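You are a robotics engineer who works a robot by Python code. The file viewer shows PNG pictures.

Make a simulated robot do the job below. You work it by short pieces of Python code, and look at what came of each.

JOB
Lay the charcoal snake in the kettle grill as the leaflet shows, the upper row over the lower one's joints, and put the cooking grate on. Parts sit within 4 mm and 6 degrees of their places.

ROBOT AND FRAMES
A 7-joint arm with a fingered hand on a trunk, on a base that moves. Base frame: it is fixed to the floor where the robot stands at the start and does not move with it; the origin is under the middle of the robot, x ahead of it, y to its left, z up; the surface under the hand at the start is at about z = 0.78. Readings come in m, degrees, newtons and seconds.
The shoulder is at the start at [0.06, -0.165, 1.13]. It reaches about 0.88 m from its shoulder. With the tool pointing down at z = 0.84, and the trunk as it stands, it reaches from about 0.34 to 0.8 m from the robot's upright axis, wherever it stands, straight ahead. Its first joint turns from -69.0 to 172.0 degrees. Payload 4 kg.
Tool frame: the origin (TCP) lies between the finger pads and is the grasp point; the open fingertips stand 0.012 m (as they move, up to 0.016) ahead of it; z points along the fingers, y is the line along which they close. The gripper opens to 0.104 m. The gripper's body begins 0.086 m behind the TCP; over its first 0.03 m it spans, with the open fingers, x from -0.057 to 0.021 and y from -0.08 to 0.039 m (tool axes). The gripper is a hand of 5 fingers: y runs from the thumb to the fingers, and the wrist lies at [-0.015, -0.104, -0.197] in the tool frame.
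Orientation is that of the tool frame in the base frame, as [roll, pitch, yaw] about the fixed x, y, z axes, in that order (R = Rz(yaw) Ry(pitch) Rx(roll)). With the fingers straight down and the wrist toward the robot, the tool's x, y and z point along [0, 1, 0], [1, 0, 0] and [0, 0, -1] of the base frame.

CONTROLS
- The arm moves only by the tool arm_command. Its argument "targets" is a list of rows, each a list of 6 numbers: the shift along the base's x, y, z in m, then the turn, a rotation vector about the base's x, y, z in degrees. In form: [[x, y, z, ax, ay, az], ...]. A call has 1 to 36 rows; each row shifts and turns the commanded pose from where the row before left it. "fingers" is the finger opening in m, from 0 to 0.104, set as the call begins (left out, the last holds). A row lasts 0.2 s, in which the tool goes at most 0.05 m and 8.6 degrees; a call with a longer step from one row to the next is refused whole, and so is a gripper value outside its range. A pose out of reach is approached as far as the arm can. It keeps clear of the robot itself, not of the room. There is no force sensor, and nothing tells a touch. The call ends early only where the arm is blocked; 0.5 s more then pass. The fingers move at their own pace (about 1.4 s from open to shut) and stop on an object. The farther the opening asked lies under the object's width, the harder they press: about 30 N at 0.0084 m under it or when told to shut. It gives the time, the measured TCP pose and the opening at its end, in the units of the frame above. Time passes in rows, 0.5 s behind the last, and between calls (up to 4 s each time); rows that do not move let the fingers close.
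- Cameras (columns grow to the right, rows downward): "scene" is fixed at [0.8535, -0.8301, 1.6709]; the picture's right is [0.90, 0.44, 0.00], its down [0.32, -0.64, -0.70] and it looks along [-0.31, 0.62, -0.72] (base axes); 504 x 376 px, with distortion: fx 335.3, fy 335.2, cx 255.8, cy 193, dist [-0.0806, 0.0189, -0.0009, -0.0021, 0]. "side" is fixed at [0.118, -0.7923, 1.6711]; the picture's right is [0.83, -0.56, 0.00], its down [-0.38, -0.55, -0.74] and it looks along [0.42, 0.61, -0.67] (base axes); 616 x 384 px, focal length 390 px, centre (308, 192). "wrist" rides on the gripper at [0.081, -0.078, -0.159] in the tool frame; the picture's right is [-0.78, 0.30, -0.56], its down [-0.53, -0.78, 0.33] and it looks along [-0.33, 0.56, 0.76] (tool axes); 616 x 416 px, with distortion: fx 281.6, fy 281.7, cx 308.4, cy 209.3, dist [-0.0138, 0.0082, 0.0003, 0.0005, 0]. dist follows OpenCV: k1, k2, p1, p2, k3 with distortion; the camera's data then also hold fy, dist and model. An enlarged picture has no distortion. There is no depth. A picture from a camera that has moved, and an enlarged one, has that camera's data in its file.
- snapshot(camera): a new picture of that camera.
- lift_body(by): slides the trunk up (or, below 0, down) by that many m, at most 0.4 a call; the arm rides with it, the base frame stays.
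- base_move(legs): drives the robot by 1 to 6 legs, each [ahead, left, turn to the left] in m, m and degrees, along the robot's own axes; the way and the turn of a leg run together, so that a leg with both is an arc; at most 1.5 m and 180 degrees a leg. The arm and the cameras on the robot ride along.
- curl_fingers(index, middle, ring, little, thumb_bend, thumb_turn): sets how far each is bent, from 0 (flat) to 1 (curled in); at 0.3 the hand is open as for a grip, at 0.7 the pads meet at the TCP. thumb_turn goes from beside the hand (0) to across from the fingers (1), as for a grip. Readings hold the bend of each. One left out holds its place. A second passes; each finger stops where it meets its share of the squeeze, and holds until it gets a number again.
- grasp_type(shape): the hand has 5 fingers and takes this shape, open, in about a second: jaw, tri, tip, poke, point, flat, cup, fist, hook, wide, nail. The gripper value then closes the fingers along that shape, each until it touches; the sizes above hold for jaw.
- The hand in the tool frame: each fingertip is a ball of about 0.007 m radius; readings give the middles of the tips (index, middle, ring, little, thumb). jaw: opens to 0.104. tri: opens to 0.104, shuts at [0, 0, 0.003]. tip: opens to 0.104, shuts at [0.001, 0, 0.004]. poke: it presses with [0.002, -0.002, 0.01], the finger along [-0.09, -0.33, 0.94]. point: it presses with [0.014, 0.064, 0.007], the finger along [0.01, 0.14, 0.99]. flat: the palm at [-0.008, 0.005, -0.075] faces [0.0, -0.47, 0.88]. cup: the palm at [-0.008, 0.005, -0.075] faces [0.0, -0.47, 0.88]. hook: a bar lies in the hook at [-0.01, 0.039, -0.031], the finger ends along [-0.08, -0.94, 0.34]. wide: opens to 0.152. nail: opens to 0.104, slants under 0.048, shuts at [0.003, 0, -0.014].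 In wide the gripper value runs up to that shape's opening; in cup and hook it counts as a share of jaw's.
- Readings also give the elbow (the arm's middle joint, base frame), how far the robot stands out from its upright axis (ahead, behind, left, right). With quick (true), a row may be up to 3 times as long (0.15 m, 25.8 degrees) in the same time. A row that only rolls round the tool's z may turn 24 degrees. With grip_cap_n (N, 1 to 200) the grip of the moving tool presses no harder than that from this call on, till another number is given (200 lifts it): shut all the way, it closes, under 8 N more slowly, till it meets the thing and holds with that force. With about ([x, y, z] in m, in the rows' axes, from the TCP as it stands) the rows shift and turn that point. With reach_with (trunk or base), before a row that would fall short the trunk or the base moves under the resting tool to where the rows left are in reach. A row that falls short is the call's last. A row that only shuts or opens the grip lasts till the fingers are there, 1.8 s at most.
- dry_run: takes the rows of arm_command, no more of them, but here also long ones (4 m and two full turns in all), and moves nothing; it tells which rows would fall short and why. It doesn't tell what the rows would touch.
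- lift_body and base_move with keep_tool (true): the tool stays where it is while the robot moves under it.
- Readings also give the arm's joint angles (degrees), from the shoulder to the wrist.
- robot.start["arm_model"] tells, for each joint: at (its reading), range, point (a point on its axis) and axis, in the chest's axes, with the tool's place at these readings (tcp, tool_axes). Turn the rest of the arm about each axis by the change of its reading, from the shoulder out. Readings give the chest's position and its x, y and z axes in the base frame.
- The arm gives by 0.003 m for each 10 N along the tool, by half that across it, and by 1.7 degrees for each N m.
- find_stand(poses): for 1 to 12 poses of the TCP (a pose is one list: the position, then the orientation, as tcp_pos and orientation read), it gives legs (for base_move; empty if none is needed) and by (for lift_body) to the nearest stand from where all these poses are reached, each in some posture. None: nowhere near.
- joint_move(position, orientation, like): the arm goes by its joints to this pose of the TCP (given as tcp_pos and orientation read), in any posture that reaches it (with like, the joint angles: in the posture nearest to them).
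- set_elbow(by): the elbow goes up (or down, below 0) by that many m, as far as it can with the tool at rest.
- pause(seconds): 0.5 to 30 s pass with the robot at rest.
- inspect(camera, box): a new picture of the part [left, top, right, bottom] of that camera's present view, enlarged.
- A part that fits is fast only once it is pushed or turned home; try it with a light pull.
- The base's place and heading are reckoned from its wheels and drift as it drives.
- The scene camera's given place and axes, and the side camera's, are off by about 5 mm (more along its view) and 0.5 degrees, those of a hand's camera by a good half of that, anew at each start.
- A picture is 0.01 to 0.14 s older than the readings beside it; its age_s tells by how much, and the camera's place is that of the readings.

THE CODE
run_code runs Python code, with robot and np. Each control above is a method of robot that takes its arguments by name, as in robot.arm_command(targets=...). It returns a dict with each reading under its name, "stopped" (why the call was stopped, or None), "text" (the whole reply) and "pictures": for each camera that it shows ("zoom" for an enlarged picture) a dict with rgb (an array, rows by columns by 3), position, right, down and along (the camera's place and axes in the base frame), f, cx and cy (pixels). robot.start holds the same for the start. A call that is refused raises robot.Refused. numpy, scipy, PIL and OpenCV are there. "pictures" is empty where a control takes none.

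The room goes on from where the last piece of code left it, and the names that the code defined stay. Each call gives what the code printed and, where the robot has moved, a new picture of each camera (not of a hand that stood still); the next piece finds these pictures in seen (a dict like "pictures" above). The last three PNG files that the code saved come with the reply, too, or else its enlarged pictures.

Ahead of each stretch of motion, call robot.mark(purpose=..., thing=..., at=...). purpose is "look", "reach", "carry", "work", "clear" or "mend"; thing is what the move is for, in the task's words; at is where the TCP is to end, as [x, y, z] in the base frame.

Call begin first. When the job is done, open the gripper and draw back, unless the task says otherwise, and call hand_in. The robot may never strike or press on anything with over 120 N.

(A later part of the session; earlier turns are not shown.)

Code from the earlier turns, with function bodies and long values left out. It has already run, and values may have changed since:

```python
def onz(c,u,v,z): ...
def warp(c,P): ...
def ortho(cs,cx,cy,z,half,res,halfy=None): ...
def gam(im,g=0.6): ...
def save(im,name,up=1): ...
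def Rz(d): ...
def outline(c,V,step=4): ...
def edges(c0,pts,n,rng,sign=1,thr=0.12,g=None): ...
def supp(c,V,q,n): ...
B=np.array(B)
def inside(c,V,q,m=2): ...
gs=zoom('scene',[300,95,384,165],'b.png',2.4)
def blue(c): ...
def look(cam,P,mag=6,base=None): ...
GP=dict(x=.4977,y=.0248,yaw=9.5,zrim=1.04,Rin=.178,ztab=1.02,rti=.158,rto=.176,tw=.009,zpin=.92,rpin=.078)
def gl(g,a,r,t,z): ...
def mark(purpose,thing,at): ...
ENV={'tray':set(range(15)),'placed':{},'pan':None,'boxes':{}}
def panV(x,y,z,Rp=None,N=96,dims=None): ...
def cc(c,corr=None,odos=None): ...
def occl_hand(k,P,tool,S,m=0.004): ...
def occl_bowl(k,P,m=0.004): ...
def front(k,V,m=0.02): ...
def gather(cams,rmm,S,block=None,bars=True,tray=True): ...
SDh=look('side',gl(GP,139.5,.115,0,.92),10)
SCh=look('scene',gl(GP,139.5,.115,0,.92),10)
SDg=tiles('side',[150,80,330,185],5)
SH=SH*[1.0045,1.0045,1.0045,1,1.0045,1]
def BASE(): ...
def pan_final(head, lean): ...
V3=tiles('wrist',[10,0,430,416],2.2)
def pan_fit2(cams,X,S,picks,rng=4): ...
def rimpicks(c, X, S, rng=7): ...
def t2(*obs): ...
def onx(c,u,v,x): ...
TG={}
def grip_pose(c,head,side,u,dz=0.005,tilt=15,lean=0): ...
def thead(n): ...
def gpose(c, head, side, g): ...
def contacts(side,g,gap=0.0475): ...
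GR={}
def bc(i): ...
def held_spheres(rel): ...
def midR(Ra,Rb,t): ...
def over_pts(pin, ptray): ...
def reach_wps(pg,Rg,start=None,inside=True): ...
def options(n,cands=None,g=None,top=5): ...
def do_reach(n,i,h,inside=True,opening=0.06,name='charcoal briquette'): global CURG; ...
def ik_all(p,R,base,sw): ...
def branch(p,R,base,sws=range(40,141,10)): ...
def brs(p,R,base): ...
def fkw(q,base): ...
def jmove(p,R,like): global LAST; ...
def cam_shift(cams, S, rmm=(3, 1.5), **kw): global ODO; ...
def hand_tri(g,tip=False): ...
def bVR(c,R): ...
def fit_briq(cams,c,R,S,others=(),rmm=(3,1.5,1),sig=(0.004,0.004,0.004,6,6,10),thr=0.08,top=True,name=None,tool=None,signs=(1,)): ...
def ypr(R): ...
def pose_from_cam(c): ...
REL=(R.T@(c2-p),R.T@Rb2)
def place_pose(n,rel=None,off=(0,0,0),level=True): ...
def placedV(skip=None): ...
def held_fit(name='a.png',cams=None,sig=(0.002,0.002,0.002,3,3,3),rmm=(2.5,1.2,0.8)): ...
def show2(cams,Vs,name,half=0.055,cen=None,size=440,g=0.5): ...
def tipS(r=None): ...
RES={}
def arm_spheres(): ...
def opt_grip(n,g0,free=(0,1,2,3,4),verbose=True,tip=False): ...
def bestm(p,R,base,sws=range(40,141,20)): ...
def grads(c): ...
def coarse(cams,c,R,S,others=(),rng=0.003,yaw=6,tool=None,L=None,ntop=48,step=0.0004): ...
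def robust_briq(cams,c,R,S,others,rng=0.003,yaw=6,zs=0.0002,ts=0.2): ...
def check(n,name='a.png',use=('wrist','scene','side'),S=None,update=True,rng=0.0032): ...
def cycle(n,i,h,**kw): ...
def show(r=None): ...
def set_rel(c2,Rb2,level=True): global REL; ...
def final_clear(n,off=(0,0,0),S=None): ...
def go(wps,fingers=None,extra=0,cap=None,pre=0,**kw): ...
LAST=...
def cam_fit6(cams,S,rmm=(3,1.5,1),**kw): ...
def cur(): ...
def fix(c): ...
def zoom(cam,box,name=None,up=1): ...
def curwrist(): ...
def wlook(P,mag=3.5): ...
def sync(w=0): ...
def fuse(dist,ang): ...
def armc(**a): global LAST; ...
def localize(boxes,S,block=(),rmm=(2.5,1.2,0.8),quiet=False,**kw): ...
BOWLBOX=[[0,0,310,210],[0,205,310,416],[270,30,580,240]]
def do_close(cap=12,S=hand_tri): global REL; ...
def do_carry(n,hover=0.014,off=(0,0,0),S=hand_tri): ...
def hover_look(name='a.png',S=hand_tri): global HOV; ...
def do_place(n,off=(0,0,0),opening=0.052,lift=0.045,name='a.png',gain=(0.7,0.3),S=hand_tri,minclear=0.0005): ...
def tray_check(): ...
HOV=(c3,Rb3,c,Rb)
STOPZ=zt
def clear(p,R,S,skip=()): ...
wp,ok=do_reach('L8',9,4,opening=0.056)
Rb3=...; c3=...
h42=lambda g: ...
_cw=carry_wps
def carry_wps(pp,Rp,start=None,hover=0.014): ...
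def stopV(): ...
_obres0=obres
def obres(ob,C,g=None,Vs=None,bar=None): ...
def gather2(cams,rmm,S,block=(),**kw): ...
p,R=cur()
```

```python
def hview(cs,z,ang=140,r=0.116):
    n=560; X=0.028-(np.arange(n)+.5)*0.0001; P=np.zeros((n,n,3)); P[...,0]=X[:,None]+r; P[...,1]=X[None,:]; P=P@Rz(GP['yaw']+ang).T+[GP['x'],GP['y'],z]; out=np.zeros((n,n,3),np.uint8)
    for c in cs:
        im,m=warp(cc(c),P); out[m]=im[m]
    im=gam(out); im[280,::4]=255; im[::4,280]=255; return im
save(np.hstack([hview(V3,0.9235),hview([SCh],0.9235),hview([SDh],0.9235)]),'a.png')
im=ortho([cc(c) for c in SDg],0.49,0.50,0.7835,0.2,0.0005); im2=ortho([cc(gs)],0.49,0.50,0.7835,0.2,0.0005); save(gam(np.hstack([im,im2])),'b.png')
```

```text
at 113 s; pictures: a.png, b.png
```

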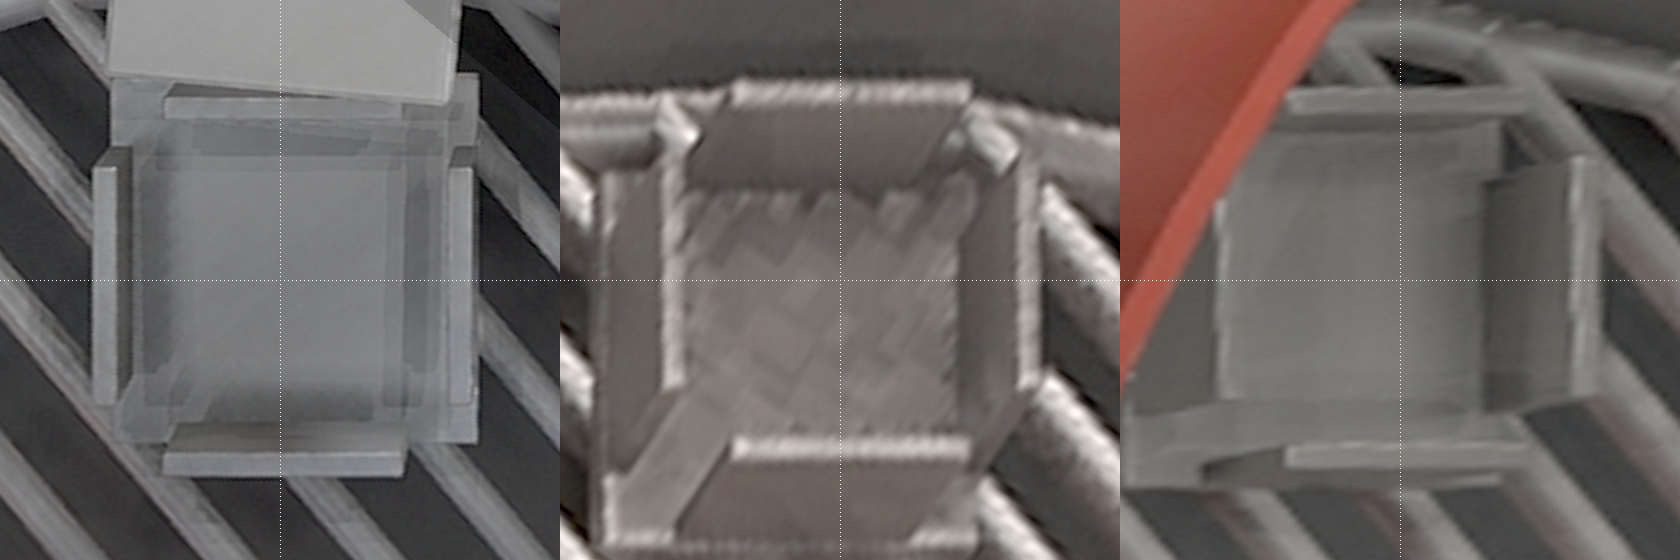

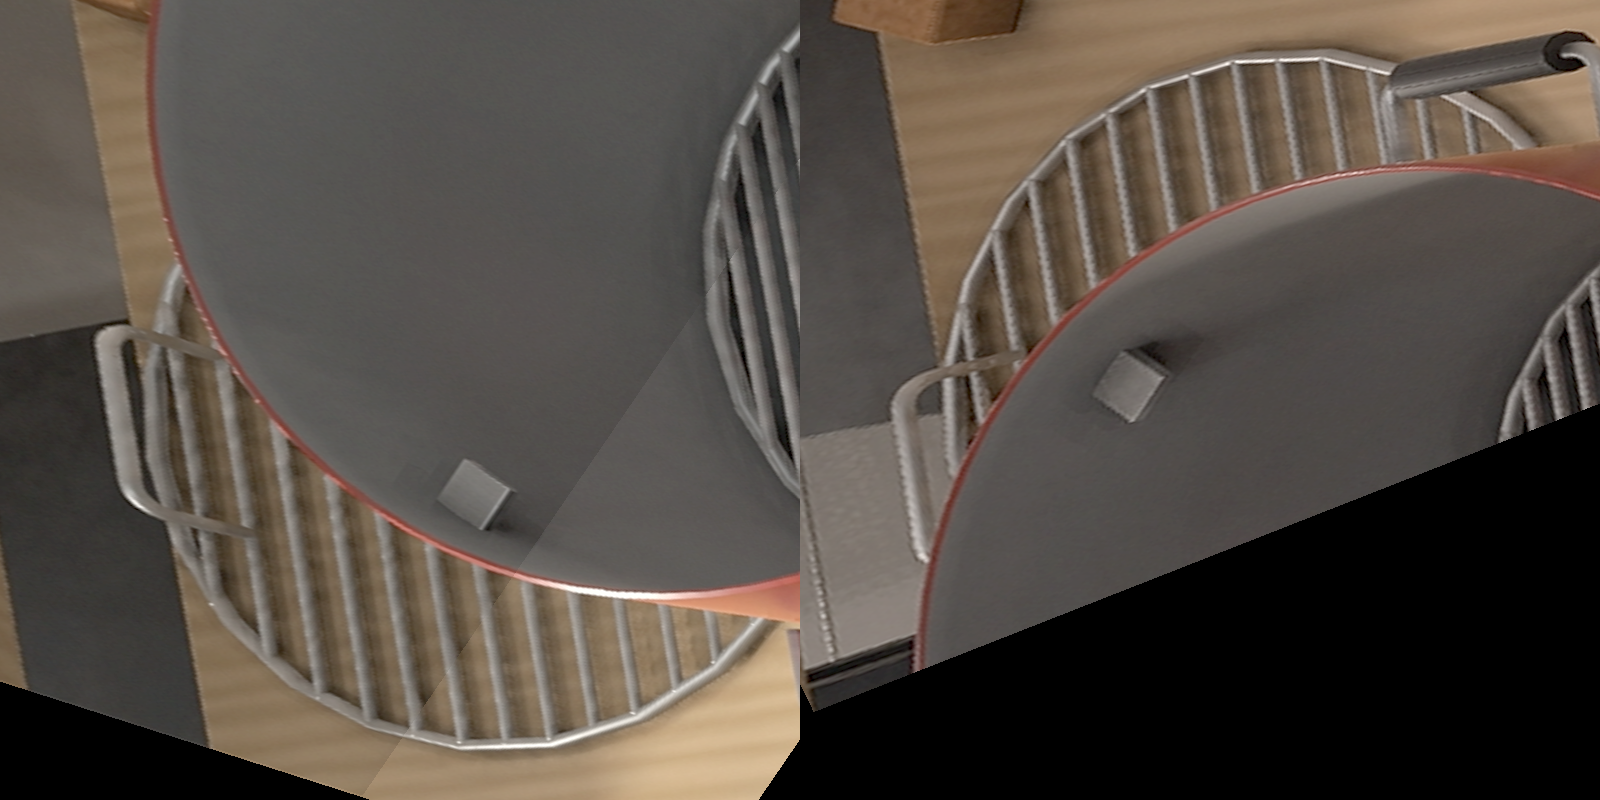

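```python
do_place('L8',off=(0,0.0003,0.0004),opening=0.049,S=h42)
for n in ('L7',):
    for tip in (False,True): g=opt_grip(n,[0.007,0.005,10,-2,0],(0,1,2,3),tip=tip)
```

```text
final clearance [(3.1, 'floor'), (5.3, 'stop'), (6.1, 'bowl')]
loc [-1.1  1.   0.4] [-0.01 -0.02  0.08] sd [0.1 0.2 0.2] {'pan': (153, 0.45), 'stop': (41, 0.12), 'bar': (7, 0.29), 'rim': (23, 0.13)}
down: off [-1.2  1.   0.3] fit-hand [-0.  -0.1 -0.4] 0.76
loc [-1.4  0.1 -0.3] [-0.09 -0.04  0.02] sd [0.1 0.2 0.3] {'pan': (122, 0.43), 'stop': (53, 0.11), 'bar': (18, 0.14), 'rim': (24, 0.21)}
RESULT L8 radial -0.2 tangential -0.2 z -0.5 yaw 0.1 (0.77, 0.31, [93, 94])
L7 [ 4.3  3.8  9.4 -7.   0. ] L8 1.9 floor 6.1 bowl 6.6 tab 6.7 contacts [[-4.0, 8.0], [2.0, -2.0], [-14.0, 1.0]]
L7 [11.1  5.4 15.1 -2.3  0. ] L8 3.1 bowl 6.8 floor 9.4 tab 11.0 contacts [[-11.0, 7.0], [-4.0, 2.0]]
at 116 s; pictures: scene, wrist, side, a.png
```

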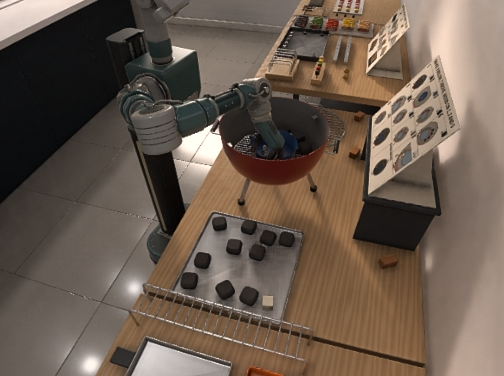

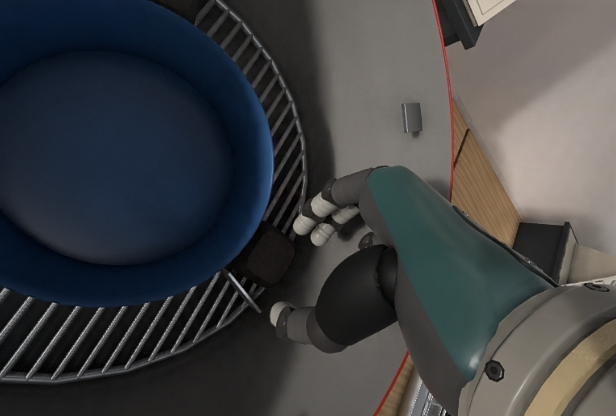

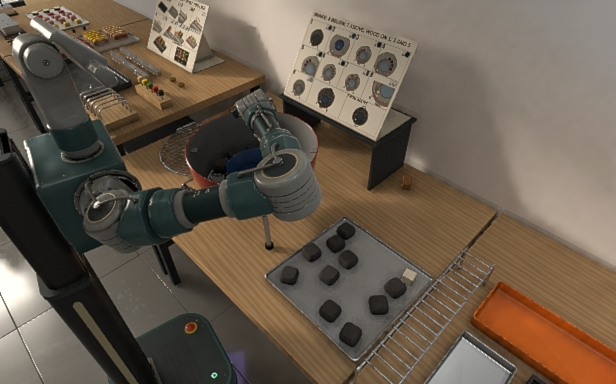

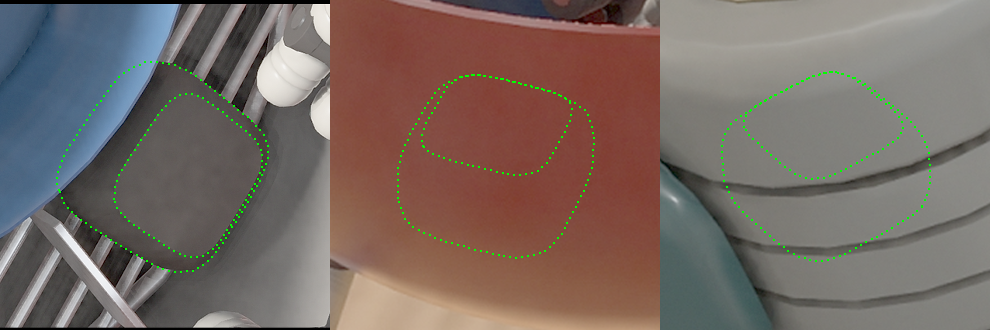

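```python
def evalg(n,g,tip=False,gaps=(0.043,0.049)):
    t=TG[n]; tray_=ENV['tray']; ENV['tray']=set(); p,R=gpose(t['c'],thead(n),t['side'],g); s=''
    for gap in gaps:
        S=hand_tri(gap,tip); cl=clear(p,R,S,(n,))
        for dz in (0.004,0.01,0.02,0.035):
            for k,v in clear(p+[0,0,dz],R,S,(n,)).items(): cl[k]=min(cl.get(k,1),v)
        s+=' | '+' '.join('%s %.1f'%(k,v*1000) for k,v in sorted(cl.items(),key=lambda x:x[1])[:4])
    ENV['tray']=tray_; print(n,g,'tip' if tip else '',(contacts(t['side'],g,0.043)*1000).round(0)[:,1:].tolist(),s)
for g in ([0.004,0.007,14,-15,0,0.0012],[0.003,0.0065,17,-16,0,0.0012],[0.005,0.005,13,-8,0,0.0005]): evalg('L7',g)
ENV['placed']['L7']=(TG['L7']['c'],TG['L7']['az'])
for g in ([0.004,0.007,14,-15,0,0.0012],[0.003,0.0065,17,-16,0,0.0012]): evalg('L6',g)
ENV['placed']['L6']=(TG['L6']['c'],TG['L6']['az'])
for g in ([0.007,0.007,12,0,0,0],[0.007,0.009,12,0,0,0],[0.007,0.008,12,8,0,0],[0.007,0.008,12,-8,0,0],[0.007,0.010,12,-8,0,0]): evalg('L5',g)
for g in ([0.012,0.007,14,0,6,0],[0.012,0.008,14,4,6,0],[0.012,0.008,14,-4,6,0],[0.013,0.008,16,0,7,0]): evalg('L5',g,True)
del ENV['placed']['L7'],ENV['placed']['L6']
```

```text
L7 [0.004, 0.007, 14, -15, 0, 0.0012]  [[-4.0, 14.0], [3.0, -2.0], [-14.0, 1.0]]  | tab -3.1 floor 5.1 L8 8.3 bowl 10.3 | tab -3.1 floor 4.3 L8 6.3 bowl 10.3
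L7 [0.003, 0.0065, 17, -16, 0, 0.0012]  [[-3.0, 14.0], [4.0, -4.0], [-13.0, 1.0]]  | tab 1.3 floor 3.8 L8 8.0 pan 13.1 | tab 1.3 floor 2.9 L8 6.0 pan 13.1
L7 [0.005, 0.005, 13, -8, 0, 0.0005]  [[-5.0, 9.0], [2.0, -1.0], [-15.0, 3.0]]  | L8 4.4 tab 5.4 floor 6.6 bowl 9.6 | L8 2.8 tab 5.4 floor 6.2 bowl 9.6
L6 [0.004, 0.007, 14, -15, 0, 0.0012]  [[-4.0, 14.0], [3.0, -2.0], [-14.0, 1.0]]  | floor 5.1 L7 7.9 bowl 10.3 pan 16.6 | floor 4.3 L7 5.9 bowl 10.3 pan 16.7
L6 [0.003, 0.0065, 17, -16, 0, 0.0012]  [[-3.0, 14.0], [4.0, -4.0], [-13.0, 1.0]]  | floor 3.8 L7 7.5 pan 12.7 bowl 14.0 | floor 2.9 L7 5.6 pan 12.8 bowl 14.0
L5 [0.007, 0.007, 12, 0, 0, 0]  [[-7.0, 7.0], [-0.0, 5.0], [-17.0, 9.0]]  | L4 -0.2 L6 2.0 bowl 8.1 floor 12.6 | L4 -1.5 L6 0.5 bowl 8.1 floor 12.6
L5 [0.007, 0.009, 12, 0, 0, 0]  [[-7.0, 9.0], [-0.0, 7.0], [-17.0, 11.0]]  | L4 1.0 L6 3.2 bowl 8.4 hndl 13.6 | L4 -1.0 L6 1.8 bowl 8.4 hndl 13.6
L5 [0.007, 0.008, 12, 8, 0, 0]  [[-7.0, 4.0], [-0.0, 10.0], [-17.0, 14.0]]  | L6 -2.1 L4 3.0 bowl 8.9 floor 11.5 | L6 -2.9 L4 1.3 bowl 8.9 floor 11.1
L5 [0.007, 0.008, 12, -8, 0, 0]  [[-7.0, 12.0], [-0.0, 2.0], [-17.0, 6.0]]  | L4 -3.2 L6 6.1 bowl 7.1 floor 9.7 | L4 -4.5 L6 4.4 bowl 7.1 floor 9.3
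L5 [0.007, 0.01, 12, -8, 0, 0]  [[-7.0, 14.0], [-0.0, 4.0], [-17.0, 8.0]]  | L4 -1.9 L6 7.1 bowl 7.4 floor 11.7 | L4 -3.3 L6 5.4 bowl 7.4 floor 11.3
L5 [0.012, 0.007, 14, 0, 6, 0] tip [[-15.0, 7.0], [-2.0, 5.0], [-19.0, 9.0]]  | L4 0.9 L6 5.4 bowl 6.5 hndl 11.8 | L4 -0.4 L6 4.5 bowl 6.5 hndl 11.8
L5 [0.012, 0.008, 14, 4, 6, 0] tip [[-15.0, 6.0], [-2.0, 8.0], [-19.0, 12.0]]  | L4 3.2 L6 3.9 bowl 6.7 hndl 11.7 | L4 1.2 L6 3.0 bowl 6.7 hndl 11.7
L5 [0.012, 0.008, 14, -4, 6, 0] tip [[-15.0, 10.0], [-2.0, 4.0], [-19.0, 8.0]]  | L4 -0.2 bowl 6.5 L6 8.0 floor 11.4 | L4 -1.7 bowl 6.5 L6 6.8 floor 11.2
L5 [0.013, 0.008, 16, 0, 7, 0] tip [[-16.0, 8.0], [-3.0, 6.0], [-19.0, 10.0]]  | L4 1.6 L6 6.5 bowl 8.0 hndl 13.0 | L4 0.2 L6 5.7 bowl 8.0 hndl 13.0
at 116 s; pictures: none, as the robot has not moved
```

```python
GR['L7']=np.array([0.0048,0.0052,15,-8,0,0.0005]); GR['L6']=np.array([0.004,0.007,14,-15,0,0.0012]); print(options('L7'))
def cycle(n,i,h,S=hand_tri,opening=0.06,high=0.0015,**kw):
    wp,ok=do_reach(n,i,h,opening=opening)
    if not ok: print('NOT MOVED'); return False
    wp=wp[:-1]+[(wp[-1][0]+[0,0,0.018],wp[-1][1],0.003,0.022),(wp[-1][0]+[0,0,high],wp[-1][1],0,0.011)]
    mark('reach','charcoal briquette',CURG[3]); go(wp,fingers=opening)
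    do_close()
    if do_carry(n,S=S,**kw): hover_look(S=S)
h44=lambda g:hand_tri(g-0.0025)
cycle('L7',0,39,S=h44)
```

```text
[(4, 0, np.float64(39.3), 'rim3', 12, 8), (21, 8, np.float64(14.7), 'rim3', 10, 23), (29, 6, np.float64(6.1), 'bowl', 16, 38), (69, 8, np.float64(104.7), 'b12', 9, 45), (71, 5, np.float64(106.6), 'b1', 7, 47)]
reach 17 [('b0', 5.7, np.float64(16.0)), ('rim3', 12.5, np.float64(16.0)), ('rim0', 15.3, np.float64(16.0)), ('bowl', 15.6, np.float64(0.0)), ('b1', 17.2, np.float64(16.0))] every row is in reach
t 119.5 q [85.0, 84.8, -112.7, 135.9, 42.8, -48.4, 23.1] elb [0.1559, -0.5034, 1.1234]
loc [ 0.8 -0.4  0.4] [-0. -0.  0.] sd [0.6 0.3 0.9] {'b': (22, 0.41)}
seen [ 0.4 -0.9  0.9] (0.92, 0.21, [115, 67]) hand err [-0.8 -1.2  1.2]
gap 0.0424 moved [-1.4  0.5 -0.9] ypr [ 1.  -1.2  0.3] (0.82, 0.18, [99, 66]) tips [[-29.0, -6.0, 10.0], [29.0, 2.0, -1.0], [30.0, -14.0, 4.0]]
rel [ 7.4 -1.   7.4]
carry 21 [('tab', 8.4), ('bowl', 12.3), ('L8', 13.8)] held [('pan', 10.1), ('L8', 10.5), ('rim3', 10.7)] every row is in reach
t 125.4 q [99.1, 41.3, -96.3, 115.7, 66.7, -73.1, 38.7] elb [0.3758, -0.3737, 1.1809]
loc [0.8 0.9 0.7] [-0.02 -0.14 -0.1 ] sd [0.1 0.2 0.2] {'pan': (142, 0.64), 'stop': (70, 0.21), 'rim': (27, 0.14)}
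held: shift [ 0.6 -0.7 -0.7] dypr [-0.4 -1.4 -1. ] (0.62, 0.2, [50, 45]) gap 0.0415
at 125 s; pictures: scene, wrist, side, b.png, a.png
```

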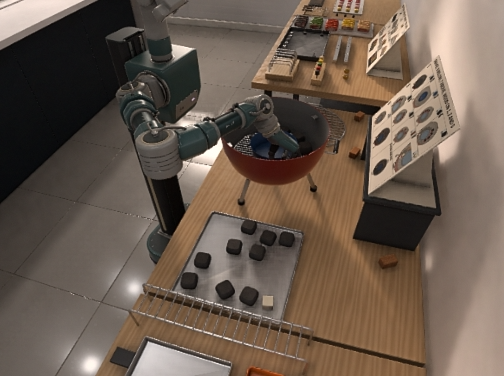

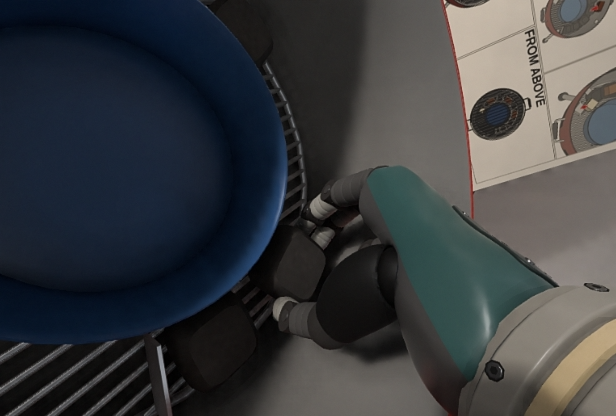

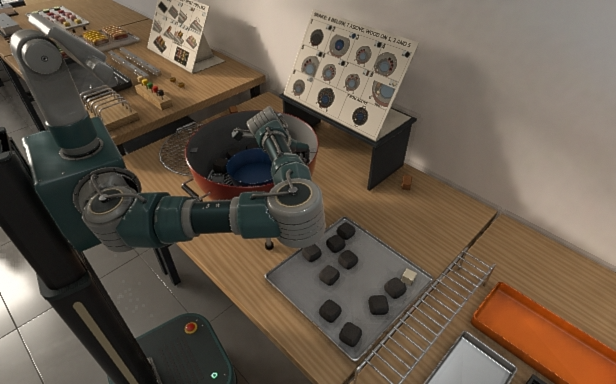

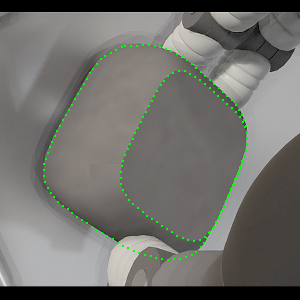

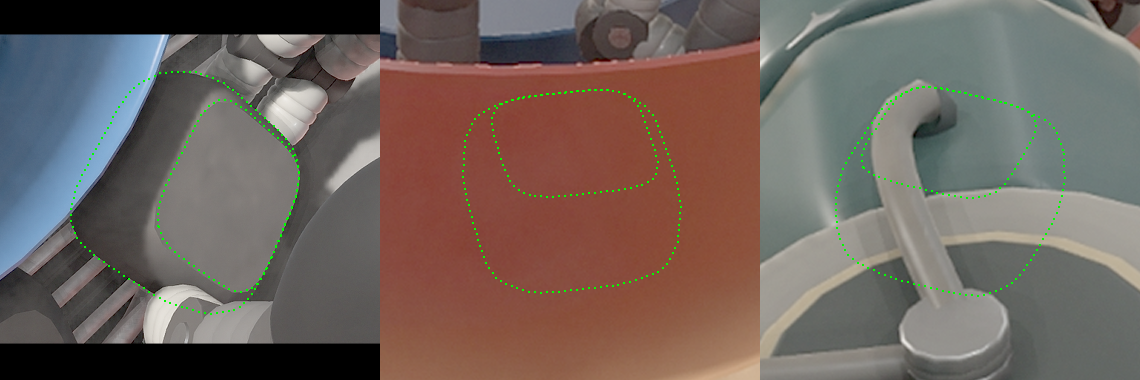

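```python
r=do_place('L7',off=(0,-0.0004,0),opening=0.05,S=h44)
print(RES)
```

```text
final clearance [(5.3, 'L8'), (6.2, 'tab'), (7.3, 'floor')]
loc [-1.6  0.8 -0.1] [ 0.06  0.04 -0.15] sd [0.1 0.2 0.2] {'pan': (145, 0.65), 'stop': (67, 0.18), 'rim': (28, 0.13)}
down: off [-1.5  0.7 -0.4] fit-hand [ 0.4 -0.2 -0.4] 0.73
nudged
loc [ 0.6 -0.   0.2] [-0.04 -0.34 -0.02] sd [0.1 0.2 0.3] {'pan': (115, 0.48), 'stop': (74, 0.22), 'bar': (5, 0.28), 'rim': (25, 0.15)}
RESULT L7 radial 0.5 tangential -0.9 z -1.1 yaw -0.3 (0.76, 0.25, [83, 81])
{'L1': (array([ 0. , -0.2, -0.9]), np.float64(-1.1)), 'L2': (array([ 2.6, -0.1, -0.7]), np.float64(-3.6)), 'L3': (array([ 2.6,  0.4, -0.8]), np.float64(0.0)), 'L4': (array([-0.2,  0.5, -0.7]), np.float64(0.3)), 'L8': (array([-0.2, -0.2, -0.5]), np.float64(0.1)), 'L7': (array([ 0.5, -0.9, -1.1]), np.float64(-0.3))}
at 129 s; pictures: scene, wrist, side, a.png
```

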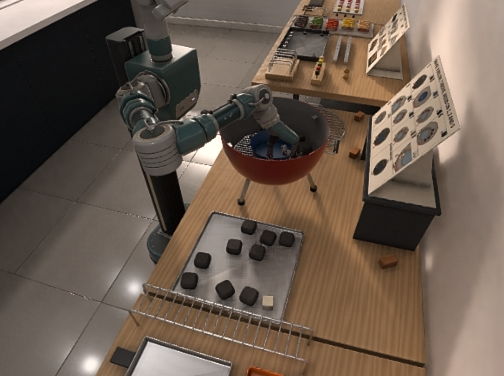

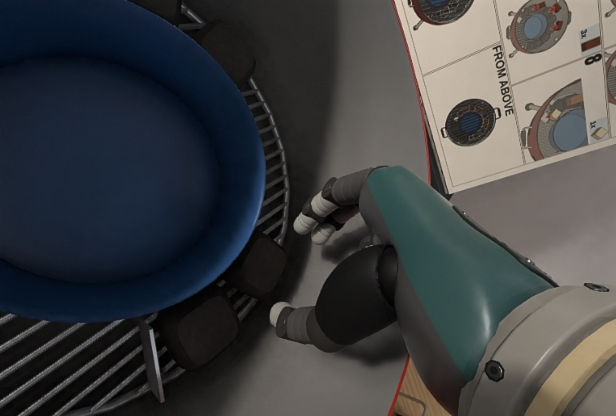

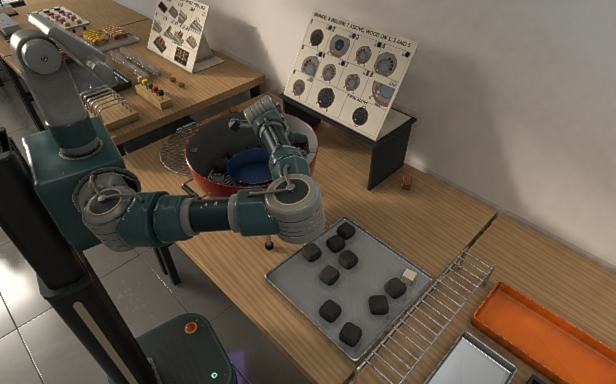

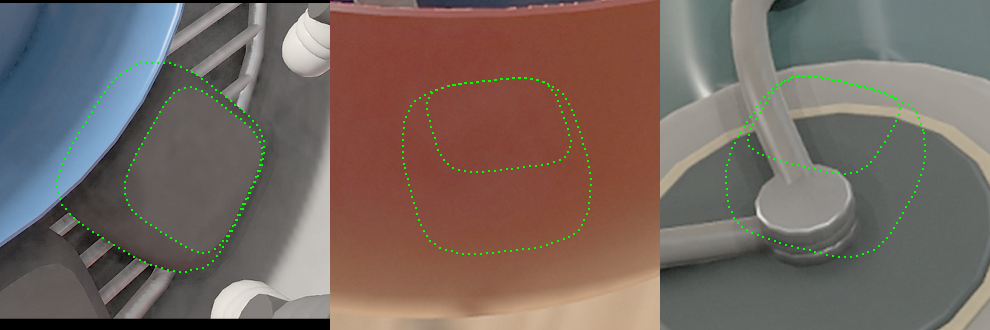

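```python
import inspect as _i
evalg('L6',GR['L6'],gaps=(0.042,0.046)); print(options('L6'))
evalg('L5',[0.007,0.0085,12,3,0,0]); print(options('L5',g=[0.007,0.0085,12,3,0,0]))
tray_check()
```

```text
L6 [  0.004    0.007   14.     -15.       0.       0.0012]  [[-4.0, 14.0], [3.0, -2.0], [-14.0, 1.0]]  | floor 5.2 L7 9.5 bowl 10.3 pan 16.6 | floor 4.7 L7 8.2 bowl 10.3 pan 16.6
[(39, 8, np.float64(104.7), 'b12', 13, 42), (51, 8, np.float64(14.7), 'rim3', 17, 26), (59, 6, np.float64(6.1), 'bowl', 17, 44)]
L5 [0.007, 0.0085, 12, 3, 0, 0]  [[-7.0, 7.0], [-0.0, 8.0], [-17.0, 12.0]]  | L4 1.6 bowl 8.7 hndl 13.8 floor 14.4 | L4 -0.2 bowl 8.7 hndl 13.8 floor 14.3
[(1, 1, np.float64(94.3), 'rim0', 8, 44), (3, 3, np.float64(98.8), 'rim0', 9, 44), (9, 8, np.float64(104.7), 'b12', 6, 35), (11, 5, np.float64(106.6), 'b1', 14, 35), (81, 8, np.float64(14.7), 'rim3', 7, 22)]
{1: (-0.5, 0.1, 0.2), 2: (-0.5, -0.2, -0.4), 3: (-0.5, -0.3, -0.5), 5: (-0.3, 0.0, -0.7), 6: (-0.5, -0.1, 0.2), 8: (-0.2, -0.1, -0.5), 12: (-0.3, -0.1, -0.6), 13: (-0.4, -0.1, -0.6), 14: (-0.5, 0.0, -0.1)}
at 129 s; pictures: 457_zoom.png, 458_zoom.png
```

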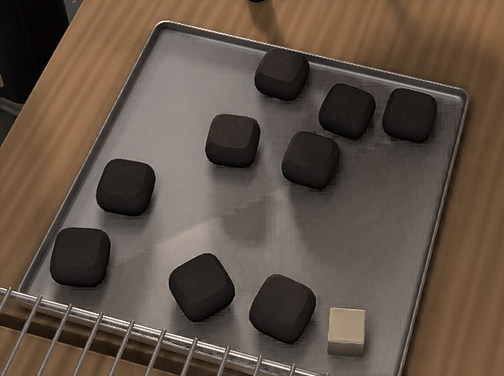

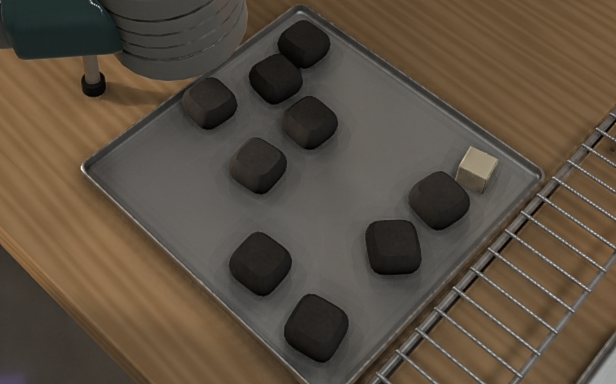

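```python
def allopt(n,g=None,opening=0.056,high=0.003):
    t=TG[n]; g=GR[n] if g is None else g; base=BASE()
    for i in sorted(ENV['tray']):
        for h in [B[i,2]+90*j for j in (-1,0,1)]:
            if h<-45 or h>115: continue
            p,R=gpose(bc(i),h,t['side'],g); p=p+[0,0,high]; cl=clear(p,R,hand_tri(opening),('b%d'%i,))
            for dz in (0.02,0.05):
                for k,v in clear(p+[0,0,dz],R,hand_tri(opening),('b%d'%i,)).items(): cl[k]=min(cl[k],v) if k in cl else v
            print(i,round(h),'turn',round(h-thead(n)),[(k,round(v*1000)) for k,v in sorted(cl.items(),key=lambda x:x[1])[:3]],'m',round(bestm(p,R,base)[0]))
allopt('L6')
```

```text
1 4 turn -61 [('bowl', -14), ('b2', -6), ('floor', 6)] m 27
1 94 turn 29 [('rim0', -2), ('floor', 6), ('b5', 28)] m 34
2 1 turn -64 [('b3', -12), ('bowl', -7), ('floor', 6)] m 43
2 91 turn 26 [('floor', 6), ('b6', 6), ('rim0', 10)] m 48
3 9 turn -57 [('bowl', -14), ('b2', 0), ('rim1', 1)] m 44
3 99 turn 33 [('rim0', 3), ('floor', 6), ('rim1', 21)] m 46
5 17 turn -49 [('b6', -7), ('floor', 6), ('b2', 34)] m 29
5 107 turn 41 [('floor', 6), ('b1', 6), ('b6', 42)] m 43
6 6 turn -59 [('floor', 6), ('b5', 15), ('bowl', 17)] m 44
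6 96 turn 31 [('b2', -13), ('floor', 6), ('b1', 29)] m 46
8 15 turn -51 [('floor', 6), ('rim3', 20), ('b5', 33)] m 26
8 105 turn 39 [('floor', 6), ('b12', 15), ('rim3', 26)] m 42
12 22 turn -43 [('floor', 6), ('rack', 12), ('rim3', 18)] m 38
12 112 turn 47 [('b8', -7), ('rack', 0), ('floor', 6)] m 41
13 -31 turn -96 [('rack', -12), ('b14', 5), ('floor', 6)] m 45
13 59 turn -6 [('floor', 6), ('b14', 7), ('rack', 10)] m 54
14 -1 turn -66 [('rack', 5), ('floor', 6), ('b13', 7)] m 49
14 89 turn 24 [('rack', 2), ('floor', 6), ('rim2', 21)] m 46
at 129 s; pictures: none, as the robot has not moved
```

```python
cycle('L6',2,91,S=h42,opening=0.056,high=0.003,off=(0,-0.0013,0))
```

```text
reach 17 [('b2', 3.6, np.float64(16.0)), ('b6', 4.2, np.float64(16.0)), ('rim0', 7.3, np.float64(16.0)), ('tab', 10.4, np.float64(0.0)), ('b3', 11.6, np.float64(15.5))] every row is in reach
t 132.7 q [77.8, 58.2, -90.0, 92.9, 97.0, -58.7, -67.8] elb [0.2988, -0.4419, 1.0856]
loc [ 0.1 -0.   0.4] [ 0.03 -0.02  0.08] sd [0.1 0.1 0.2] {'b': (235, 0.3)}
seen [-0.2 -0.2 -0. ] (0.74, 0.29, [84, 69]) hand err [-0.4 -1.6  2.3]
gap 0.0406 moved [-1.2 -1.7 -0. ] ypr [-0.9  0.3 -0.1] (0.75, 0.24, [72, 56]) tips [[-25.0, -5.0, 14.0], [30.0, 3.0, -3.0], [30.0, -13.0, 1.0]]
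rel [ 6.9 -1.6  9.1]
carry 20 [('rim0', 9.5), ('b6', 9.8), ('bowl', 11.3)] held [('pan', 9.5), ('L7', 10.2), ('b3', 11.7)] every row is in reach
t 138.3 q [97.3, 31.6, -92.7, 98.1, 84.3, -68.1, -4.1] elb [0.4074, -0.3264, 1.1643]
loc [ 0.6  1.9 -0.1] [-0.   -0.31  0.01] sd [0.1 0.2 0.2] {'pan': (143, 0.43), 'stop': (42, 0.25), 'rim': (25, 0.2)}
held: shift [-0.3 -0.1  0.2] dypr [ 0.2  0.1 -0.5] (0.8, 0.27, [66, 54, 7]) gap 0.0403
at 138 s; pictures: scene, wrist, side, b.png, a.png
```

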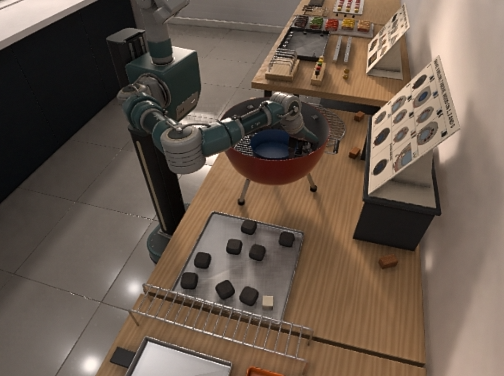

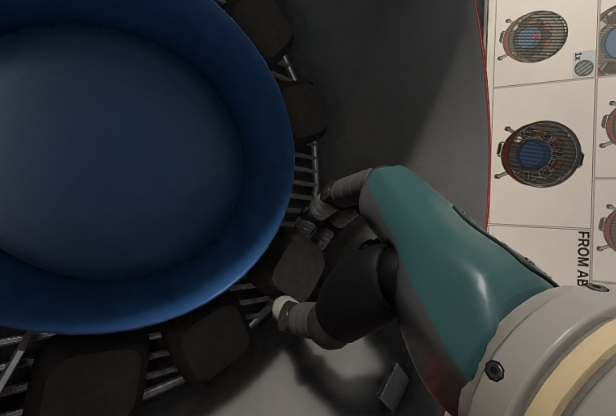

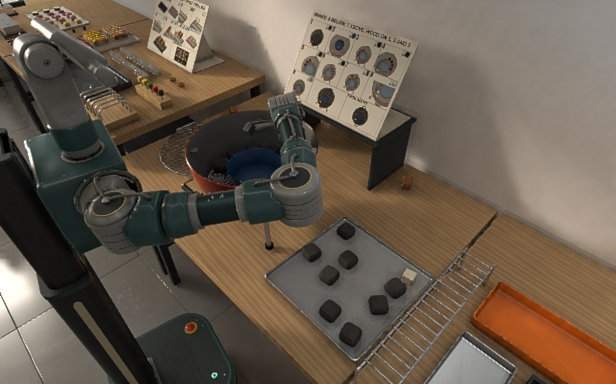

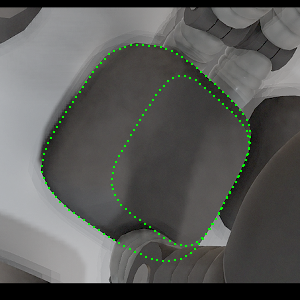

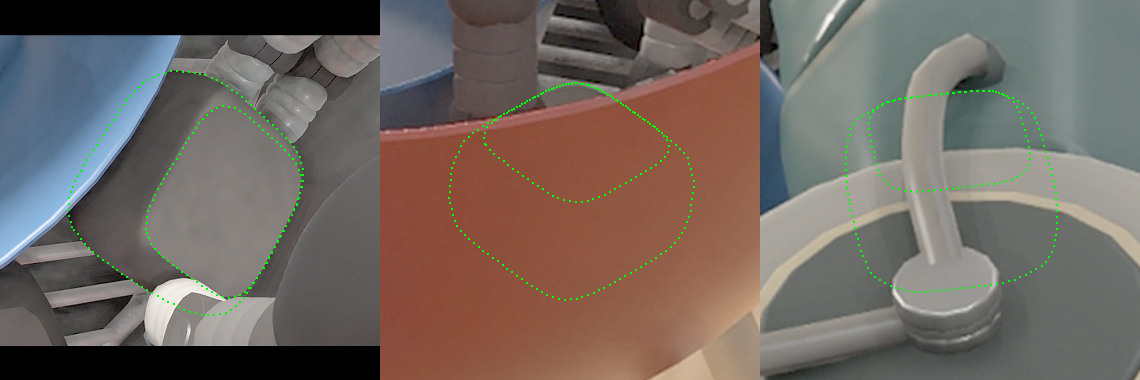

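```python
do_place('L6',off=(0,-0.0013,0),opening=0.049,S=h42)
```

```text
final clearance [(5.1, 'floor'), (9.3, 'bowl'), (11.0, 'L7')]
loc [ 0.2 -1.7  0.4] [-0.01 -0.03  0.07] sd [0.1 0.2 0.2] {'pan': (136, 0.47), 'stop': (42, 0.42), 'rim': (25, 0.09)}
down: off [ 0.4 -2.   0.1] fit-hand [ 0.4 -0.2 -0.4] 0.82
nudged
loc [ 0.7  0.3 -0.1] [ 0.01 -0.31  0.06] sd [0.1 0.2 0.2] {'pan': (111, 0.47), 'stop': (75, 0.18), 'bar': (4, 0.08), 'rim': (24, 0.14)}
RESULT L6 radial 0.5 tangential -1.0 z -0.5 yaw 0.5 (0.77, 0.29, [94, 89])
at 142 s; pictures: scene, wrist, side, a.png
```

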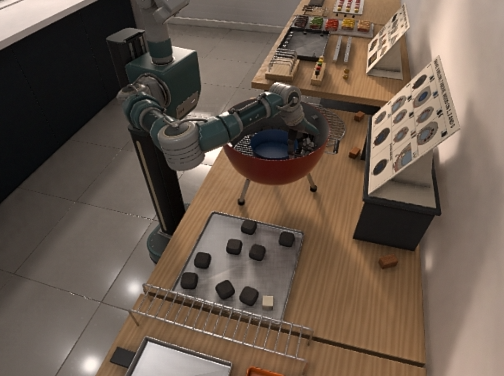

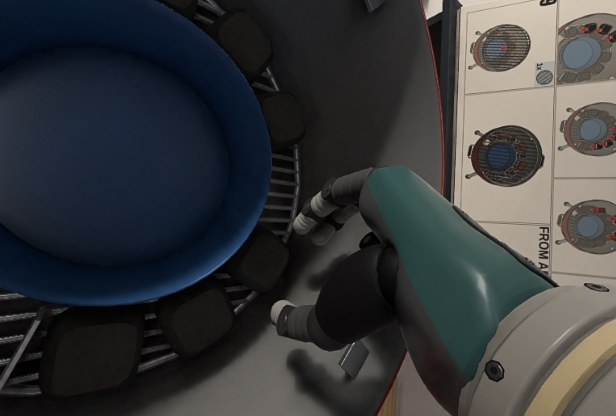

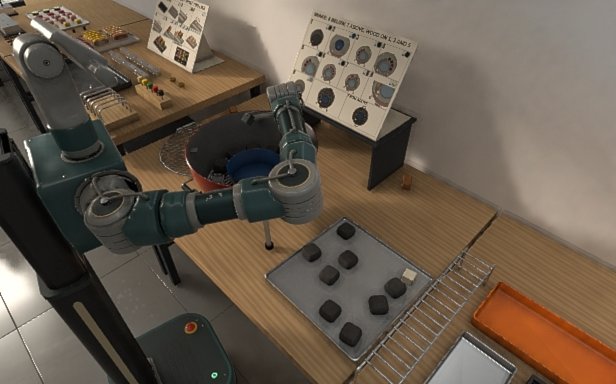

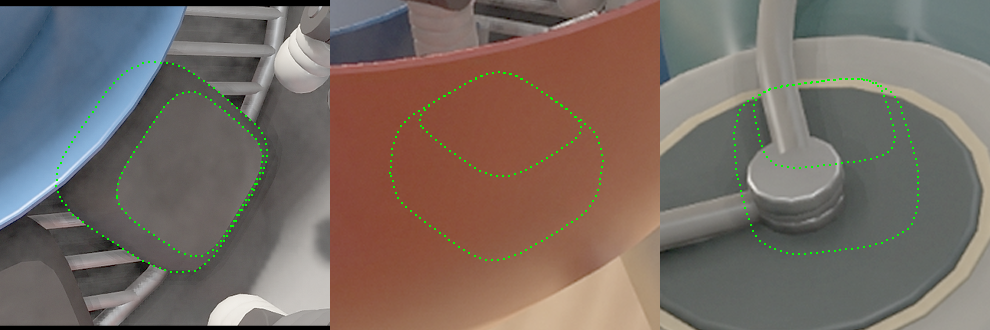

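```python
for g in ([0.007,0.0085,12,3,0,0],[0.009,0.009,12,3,0,0],[0.008,0.010,10,3,0,0],[0.008,0.010,12,5,0,0],[0.007,0.011,12,0,0,0],[0.007,0.011,12,3,0,0],[0.007,0.011,12,6,0,0],[0.009,0.0105,9,4,0,0],[0.009,0.009,9,8,0,0]):
    evalg('L5',g,gaps=(0.041,0.047))
print(SH)
```

```text
L5 [0.007, 0.0085, 12, 3, 0, 0]  [[-7.0, 7.0], [-0.0, 8.0], [-17.0, 12.0]]  | L4 2.2 L6 2.5 bowl 8.7 hndl 13.8 | L4 0.3 L6 1.6 bowl 8.7 hndl 13.8
L5 [0.009, 0.009, 12, 3, 0, 0]  [[-9.0, 8.0], [-2.0, 9.0], [-19.0, 12.0]]  | L4 3.4 L6 3.7 bowl 6.8 hndl 11.8 | L4 1.5 L6 2.7 bowl 6.8 hndl 11.8
L5 [0.008, 0.01, 10, 3, 0, 0]  [[-8.0, 9.0], [-1.0, 10.0], [-18.0, 13.0]]  | L4 3.5 L6 4.2 bowl 5.8 hndl 10.9 | L4 1.8 L6 3.0 bowl 5.8 hndl 10.9
L5 [0.008, 0.01, 12, 5, 0, 0]  [[-8.0, 8.0], [-1.0, 11.0], [-18.0, 14.0]]  | L6 2.7 L4 4.0 bowl 8.1 hndl 13.0 | L6 1.9 L4 2.4 bowl 8.1 hndl 13.0
L5 [0.007, 0.011, 12, 0, 0, 0]  [[-7.0, 11.0], [-0.0, 9.0], [-17.0, 13.0]]  | L4 2.5 L6 5.9 bowl 8.7 hndl 13.6 | L4 0.6 L6 4.6 bowl 8.7 hndl 13.6
L5 [0.007, 0.011, 12, 3, 0, 0]  [[-7.0, 10.0], [-0.0, 11.0], [-17.0, 14.0]]  | L4 3.4 L6 4.2 bowl 9.0 hndl 13.8 | L4 1.8 L6 3.1 bowl 9.0 hndl 13.8
L5 [0.007, 0.011, 12, 6, 0, 0]  [[-7.0, 8.0], [-0.0, 12.0], [-17.0, 16.0]]  | L6 2.4 L4 4.6 bowl 9.3 hndl 14.1 | L6 1.6 L4 2.5 bowl 9.3 hndl 14.1
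L5 [0.009, 0.0105, 9, 4, 0, 0]  [[-9.0, 9.0], [-2.0, 11.0], [-19.0, 14.0]]  | bowl 4.0 L6 4.5 L4 4.7 hndl 9.1 | L4 3.1 L6 3.4 bowl 4.0 hndl 9.1
L5 [0.009, 0.009, 9, 8, 0, 0]  [[-9.0, 5.0], [-2.0, 11.0], [-19.0, 14.0]]  | L6 1.0 bowl 4.0 L4 5.3 hndl 9.4 | L6 0.3 L4 3.4 bowl 4.0 hndl 9.4
[0.0237 0.0181 0.0302 4.2991 0.0045 0.7916]
at 142 s; pictures: none, as the robot has not moved
```

```python
GR['L5']=np.array([0.008,0.0095,11,3.5,0,0]); evalg('L5',GR['L5'],gaps=(0.041,0.047))
cycle('L5',1,94,S=h44,opening=0.058,high=0.0,off=(0.0008,-0.0003,0))
```

```text
L5 [ 0.008   0.0095 11.      3.5     0.      0.    ]  [[-8.0, 8.0], [-1.0, 9.0], [-18.0, 13.0]]  | L4 3.3 L6 3.4 bowl 6.8 hndl 11.9 | L4 1.6 L6 2.5 bowl 6.8 hndl 11.9
reach 18 [('b1', 4.9, np.float64(17.0)), ('rim0', 9.1, np.float64(17.0)), ('bowl', 16.1, np.float64(0.0)), ('b5', 18.4, np.float64(17.0)), ('L6', 25.4, np.float64(0.0))] every row is in reach
t 146.0 q [66.9, 68.8, -83.4, 99.3, 117.7, -54.1, -83.1] elb [0.2391, -0.4769, 1.0801]
loc [ 2.8  0.2 -1.9] [ 0.07  0.   -0.01] sd [0.4 0.2 0.6] {'b': (68, 0.6)}
seen [ 1.6  0.1 -1.5] (0.92, 0.21, [132, 57]) hand err [ 2.2 -0.4 -2.2]
gap 0.0408 moved [ 1.8 -0.6 -0.3] ypr [-0.5  0.  -0.7] (0.88, 0.18, [103, 55]) tips [[-29.0, -6.0, 8.0], [28.0, 1.0, 9.0], [27.0, -15.0, 12.0]]
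rel [ 7.8 -1.9 11.5]
carry 22 [('rim0', 7.3), ('L4', 9.5), ('bowl', 9.8)] held [('rim0', 6.6), ('pan', 10.1), ('L4', 11.3)] every row is in reach
POSE DIFFERS [-3.8 -0.5  2.3] [ 0.  -0.  -0.1]
large error [-3.8 -0.5  2.3] 0.08558110044876396 clock: 152.2
tcp_pos: [0.6128, 0.0453, 0.9589]
orientation: [176.5, 11.0, -174.8]
finger_gap: 0.0397
shape: tri
bend: [0.54, 0.56, 1.0, 1.0, 0.55, 1.0]
fingertips: [[0.0079, 0.027, 0.0042], [-0.0093, 0.0261, 0.0041], [-0.0249, -0.0035, -0.0664], [-0.0368, -0.0049, -0.071], [-0.0001, -0.0301, 0.0033]]
joint angles: [90.4, 31.9, -85.7, 89.1, 109.8, -57.3, -47.1]
elbow: [0.4077, -0.3295, 1.1238]
joints allow a turn about the tool's z of: [190.0, -130.0]
trunk travel left (down, up): [-0.625, 0.285]
robot x, y, heading: [0.045, -0.0011, -0.0]
stands out: [0.61, 0.24, 0.24, 0.399]
chest position: [0.0516, -0.0032, 1.1218]
chest axes: [[1.0, -0.0004, -0.0032], [0.0004, 1.0, 0.0019], [0.0032, -0.0019, 1.0]]
t 152.2 q [90.4, 31.9, -85.7, 89.1, 109.8, -57.3, -47.1] elb [0.4077, -0.3295, 1.1238]
loc [-0.3  0.3 -0.3] [ 0.03 -0.35 -0.01] sd [0.2 0.2 0.3] {'pan': (140, 0.51), 'rim': (30, 0.47)}
held: shift [ 0.8  0.2 -1.2] dypr [ 0.7  1.4 -1.1] (0.53, 0.29, [47, 52, 34, 15, 5]) gap 0.0397
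at 152 s; pictures: scene, wrist, side, b.png, a.png
```

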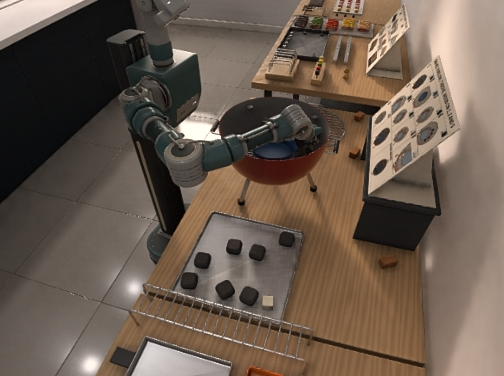

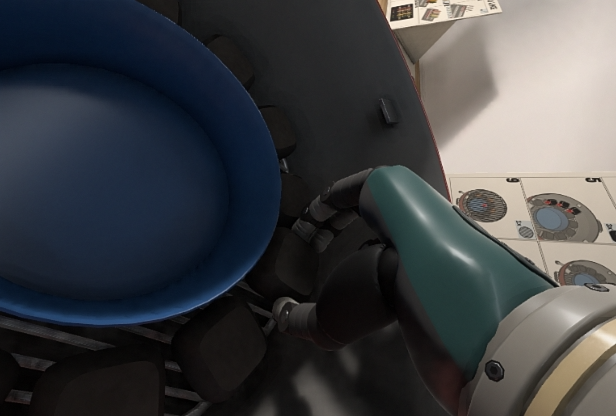

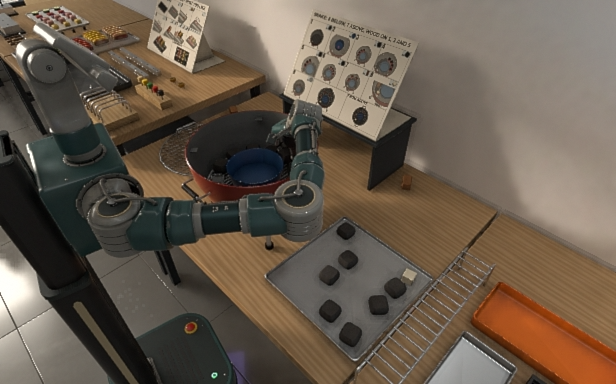

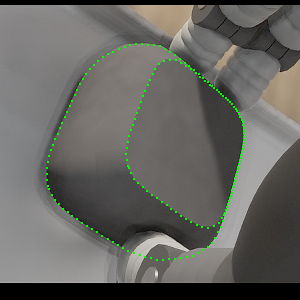

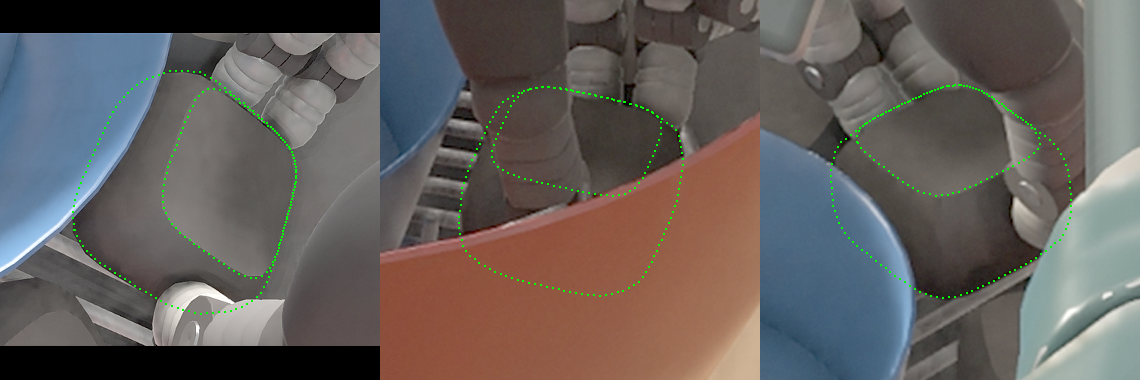

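```python
c2,Rb2,c,Rb=HOV; print(c2,ypr(Rb2),TG['L5']['c'],thead('L5'))
cams=[wlook(c,2.5),look('scene',c,8),look('side',c,8)]
Vs=[bVR(c2,Rb2)]+[bVR(ENV['placed'][k][0],Rz(ENV['placed'][k][1])) for k in ('L4','L6')]
show2(cams,Vs+[v[-48:] for v in Vs],'a.png',0.085,c,520,0.42)
p,R=cur(); ft=np.array(LAST['fingertips']); print([(Rb2.T@(p+R@ft[j]-c2)*1000).round(1).tolist() for j in (4,0,1)])
```

```text
[0.6084 0.0446 0.9445] [96.   1.4 -1.5] [0.6108 0.0449 0.9298] 95.3622830213524
[[-29.1, -5.4, 8.2], [28.1, 2.0, 10.8], [26.8, -14.9, 13.8]]
at 152 s; pictures: a.png
```

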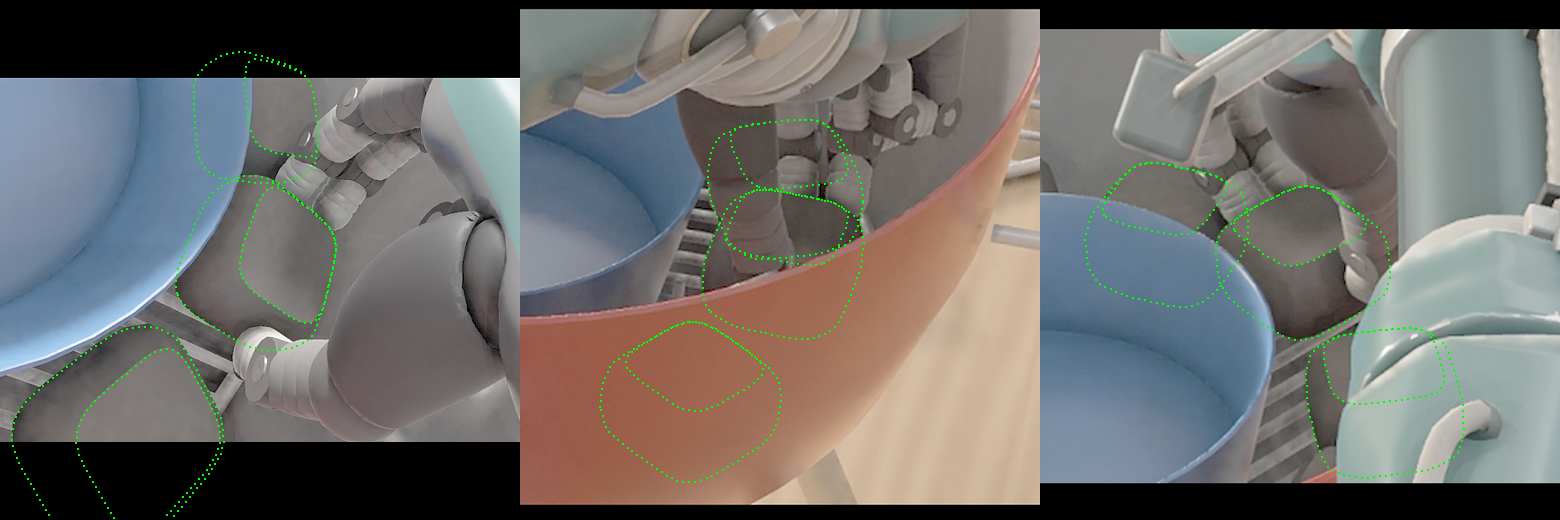

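```python
do_place('L5',off=(0.0008,-0.0004,0.0008),opening=0.048,S=h44,gain=(0.7,0.5))
```

```text
final clearance [(2.0, 'L4'), (3.8, 'L6'), (9.2, 'bowl')]
loc [ 0.3 -0.   0.9] [ 0.03 -0.04  0.  ] sd [0.2 0.3 0.2] {'pan': (141, 0.46), 'rim': (31, 0.29)}
down: off [ 0.4 -0.1  0.1] fit-hand [ 0.1 -0.1 -1.1] 0.56
loc [-0.  -0.6 -0.5] [-0.   -0.14  0.01] sd [0.2 0.3 0.3] {'pan': (131, 0.5), 'rim': (25, 0.68)}
RESULT L5 radial 1.3 tangential -0.7 z -0.8 yaw 0.5 (0.78, 0.27, [99, 81, 9, 15])
at 155 s; pictures: scene, wrist, side, a.png
```

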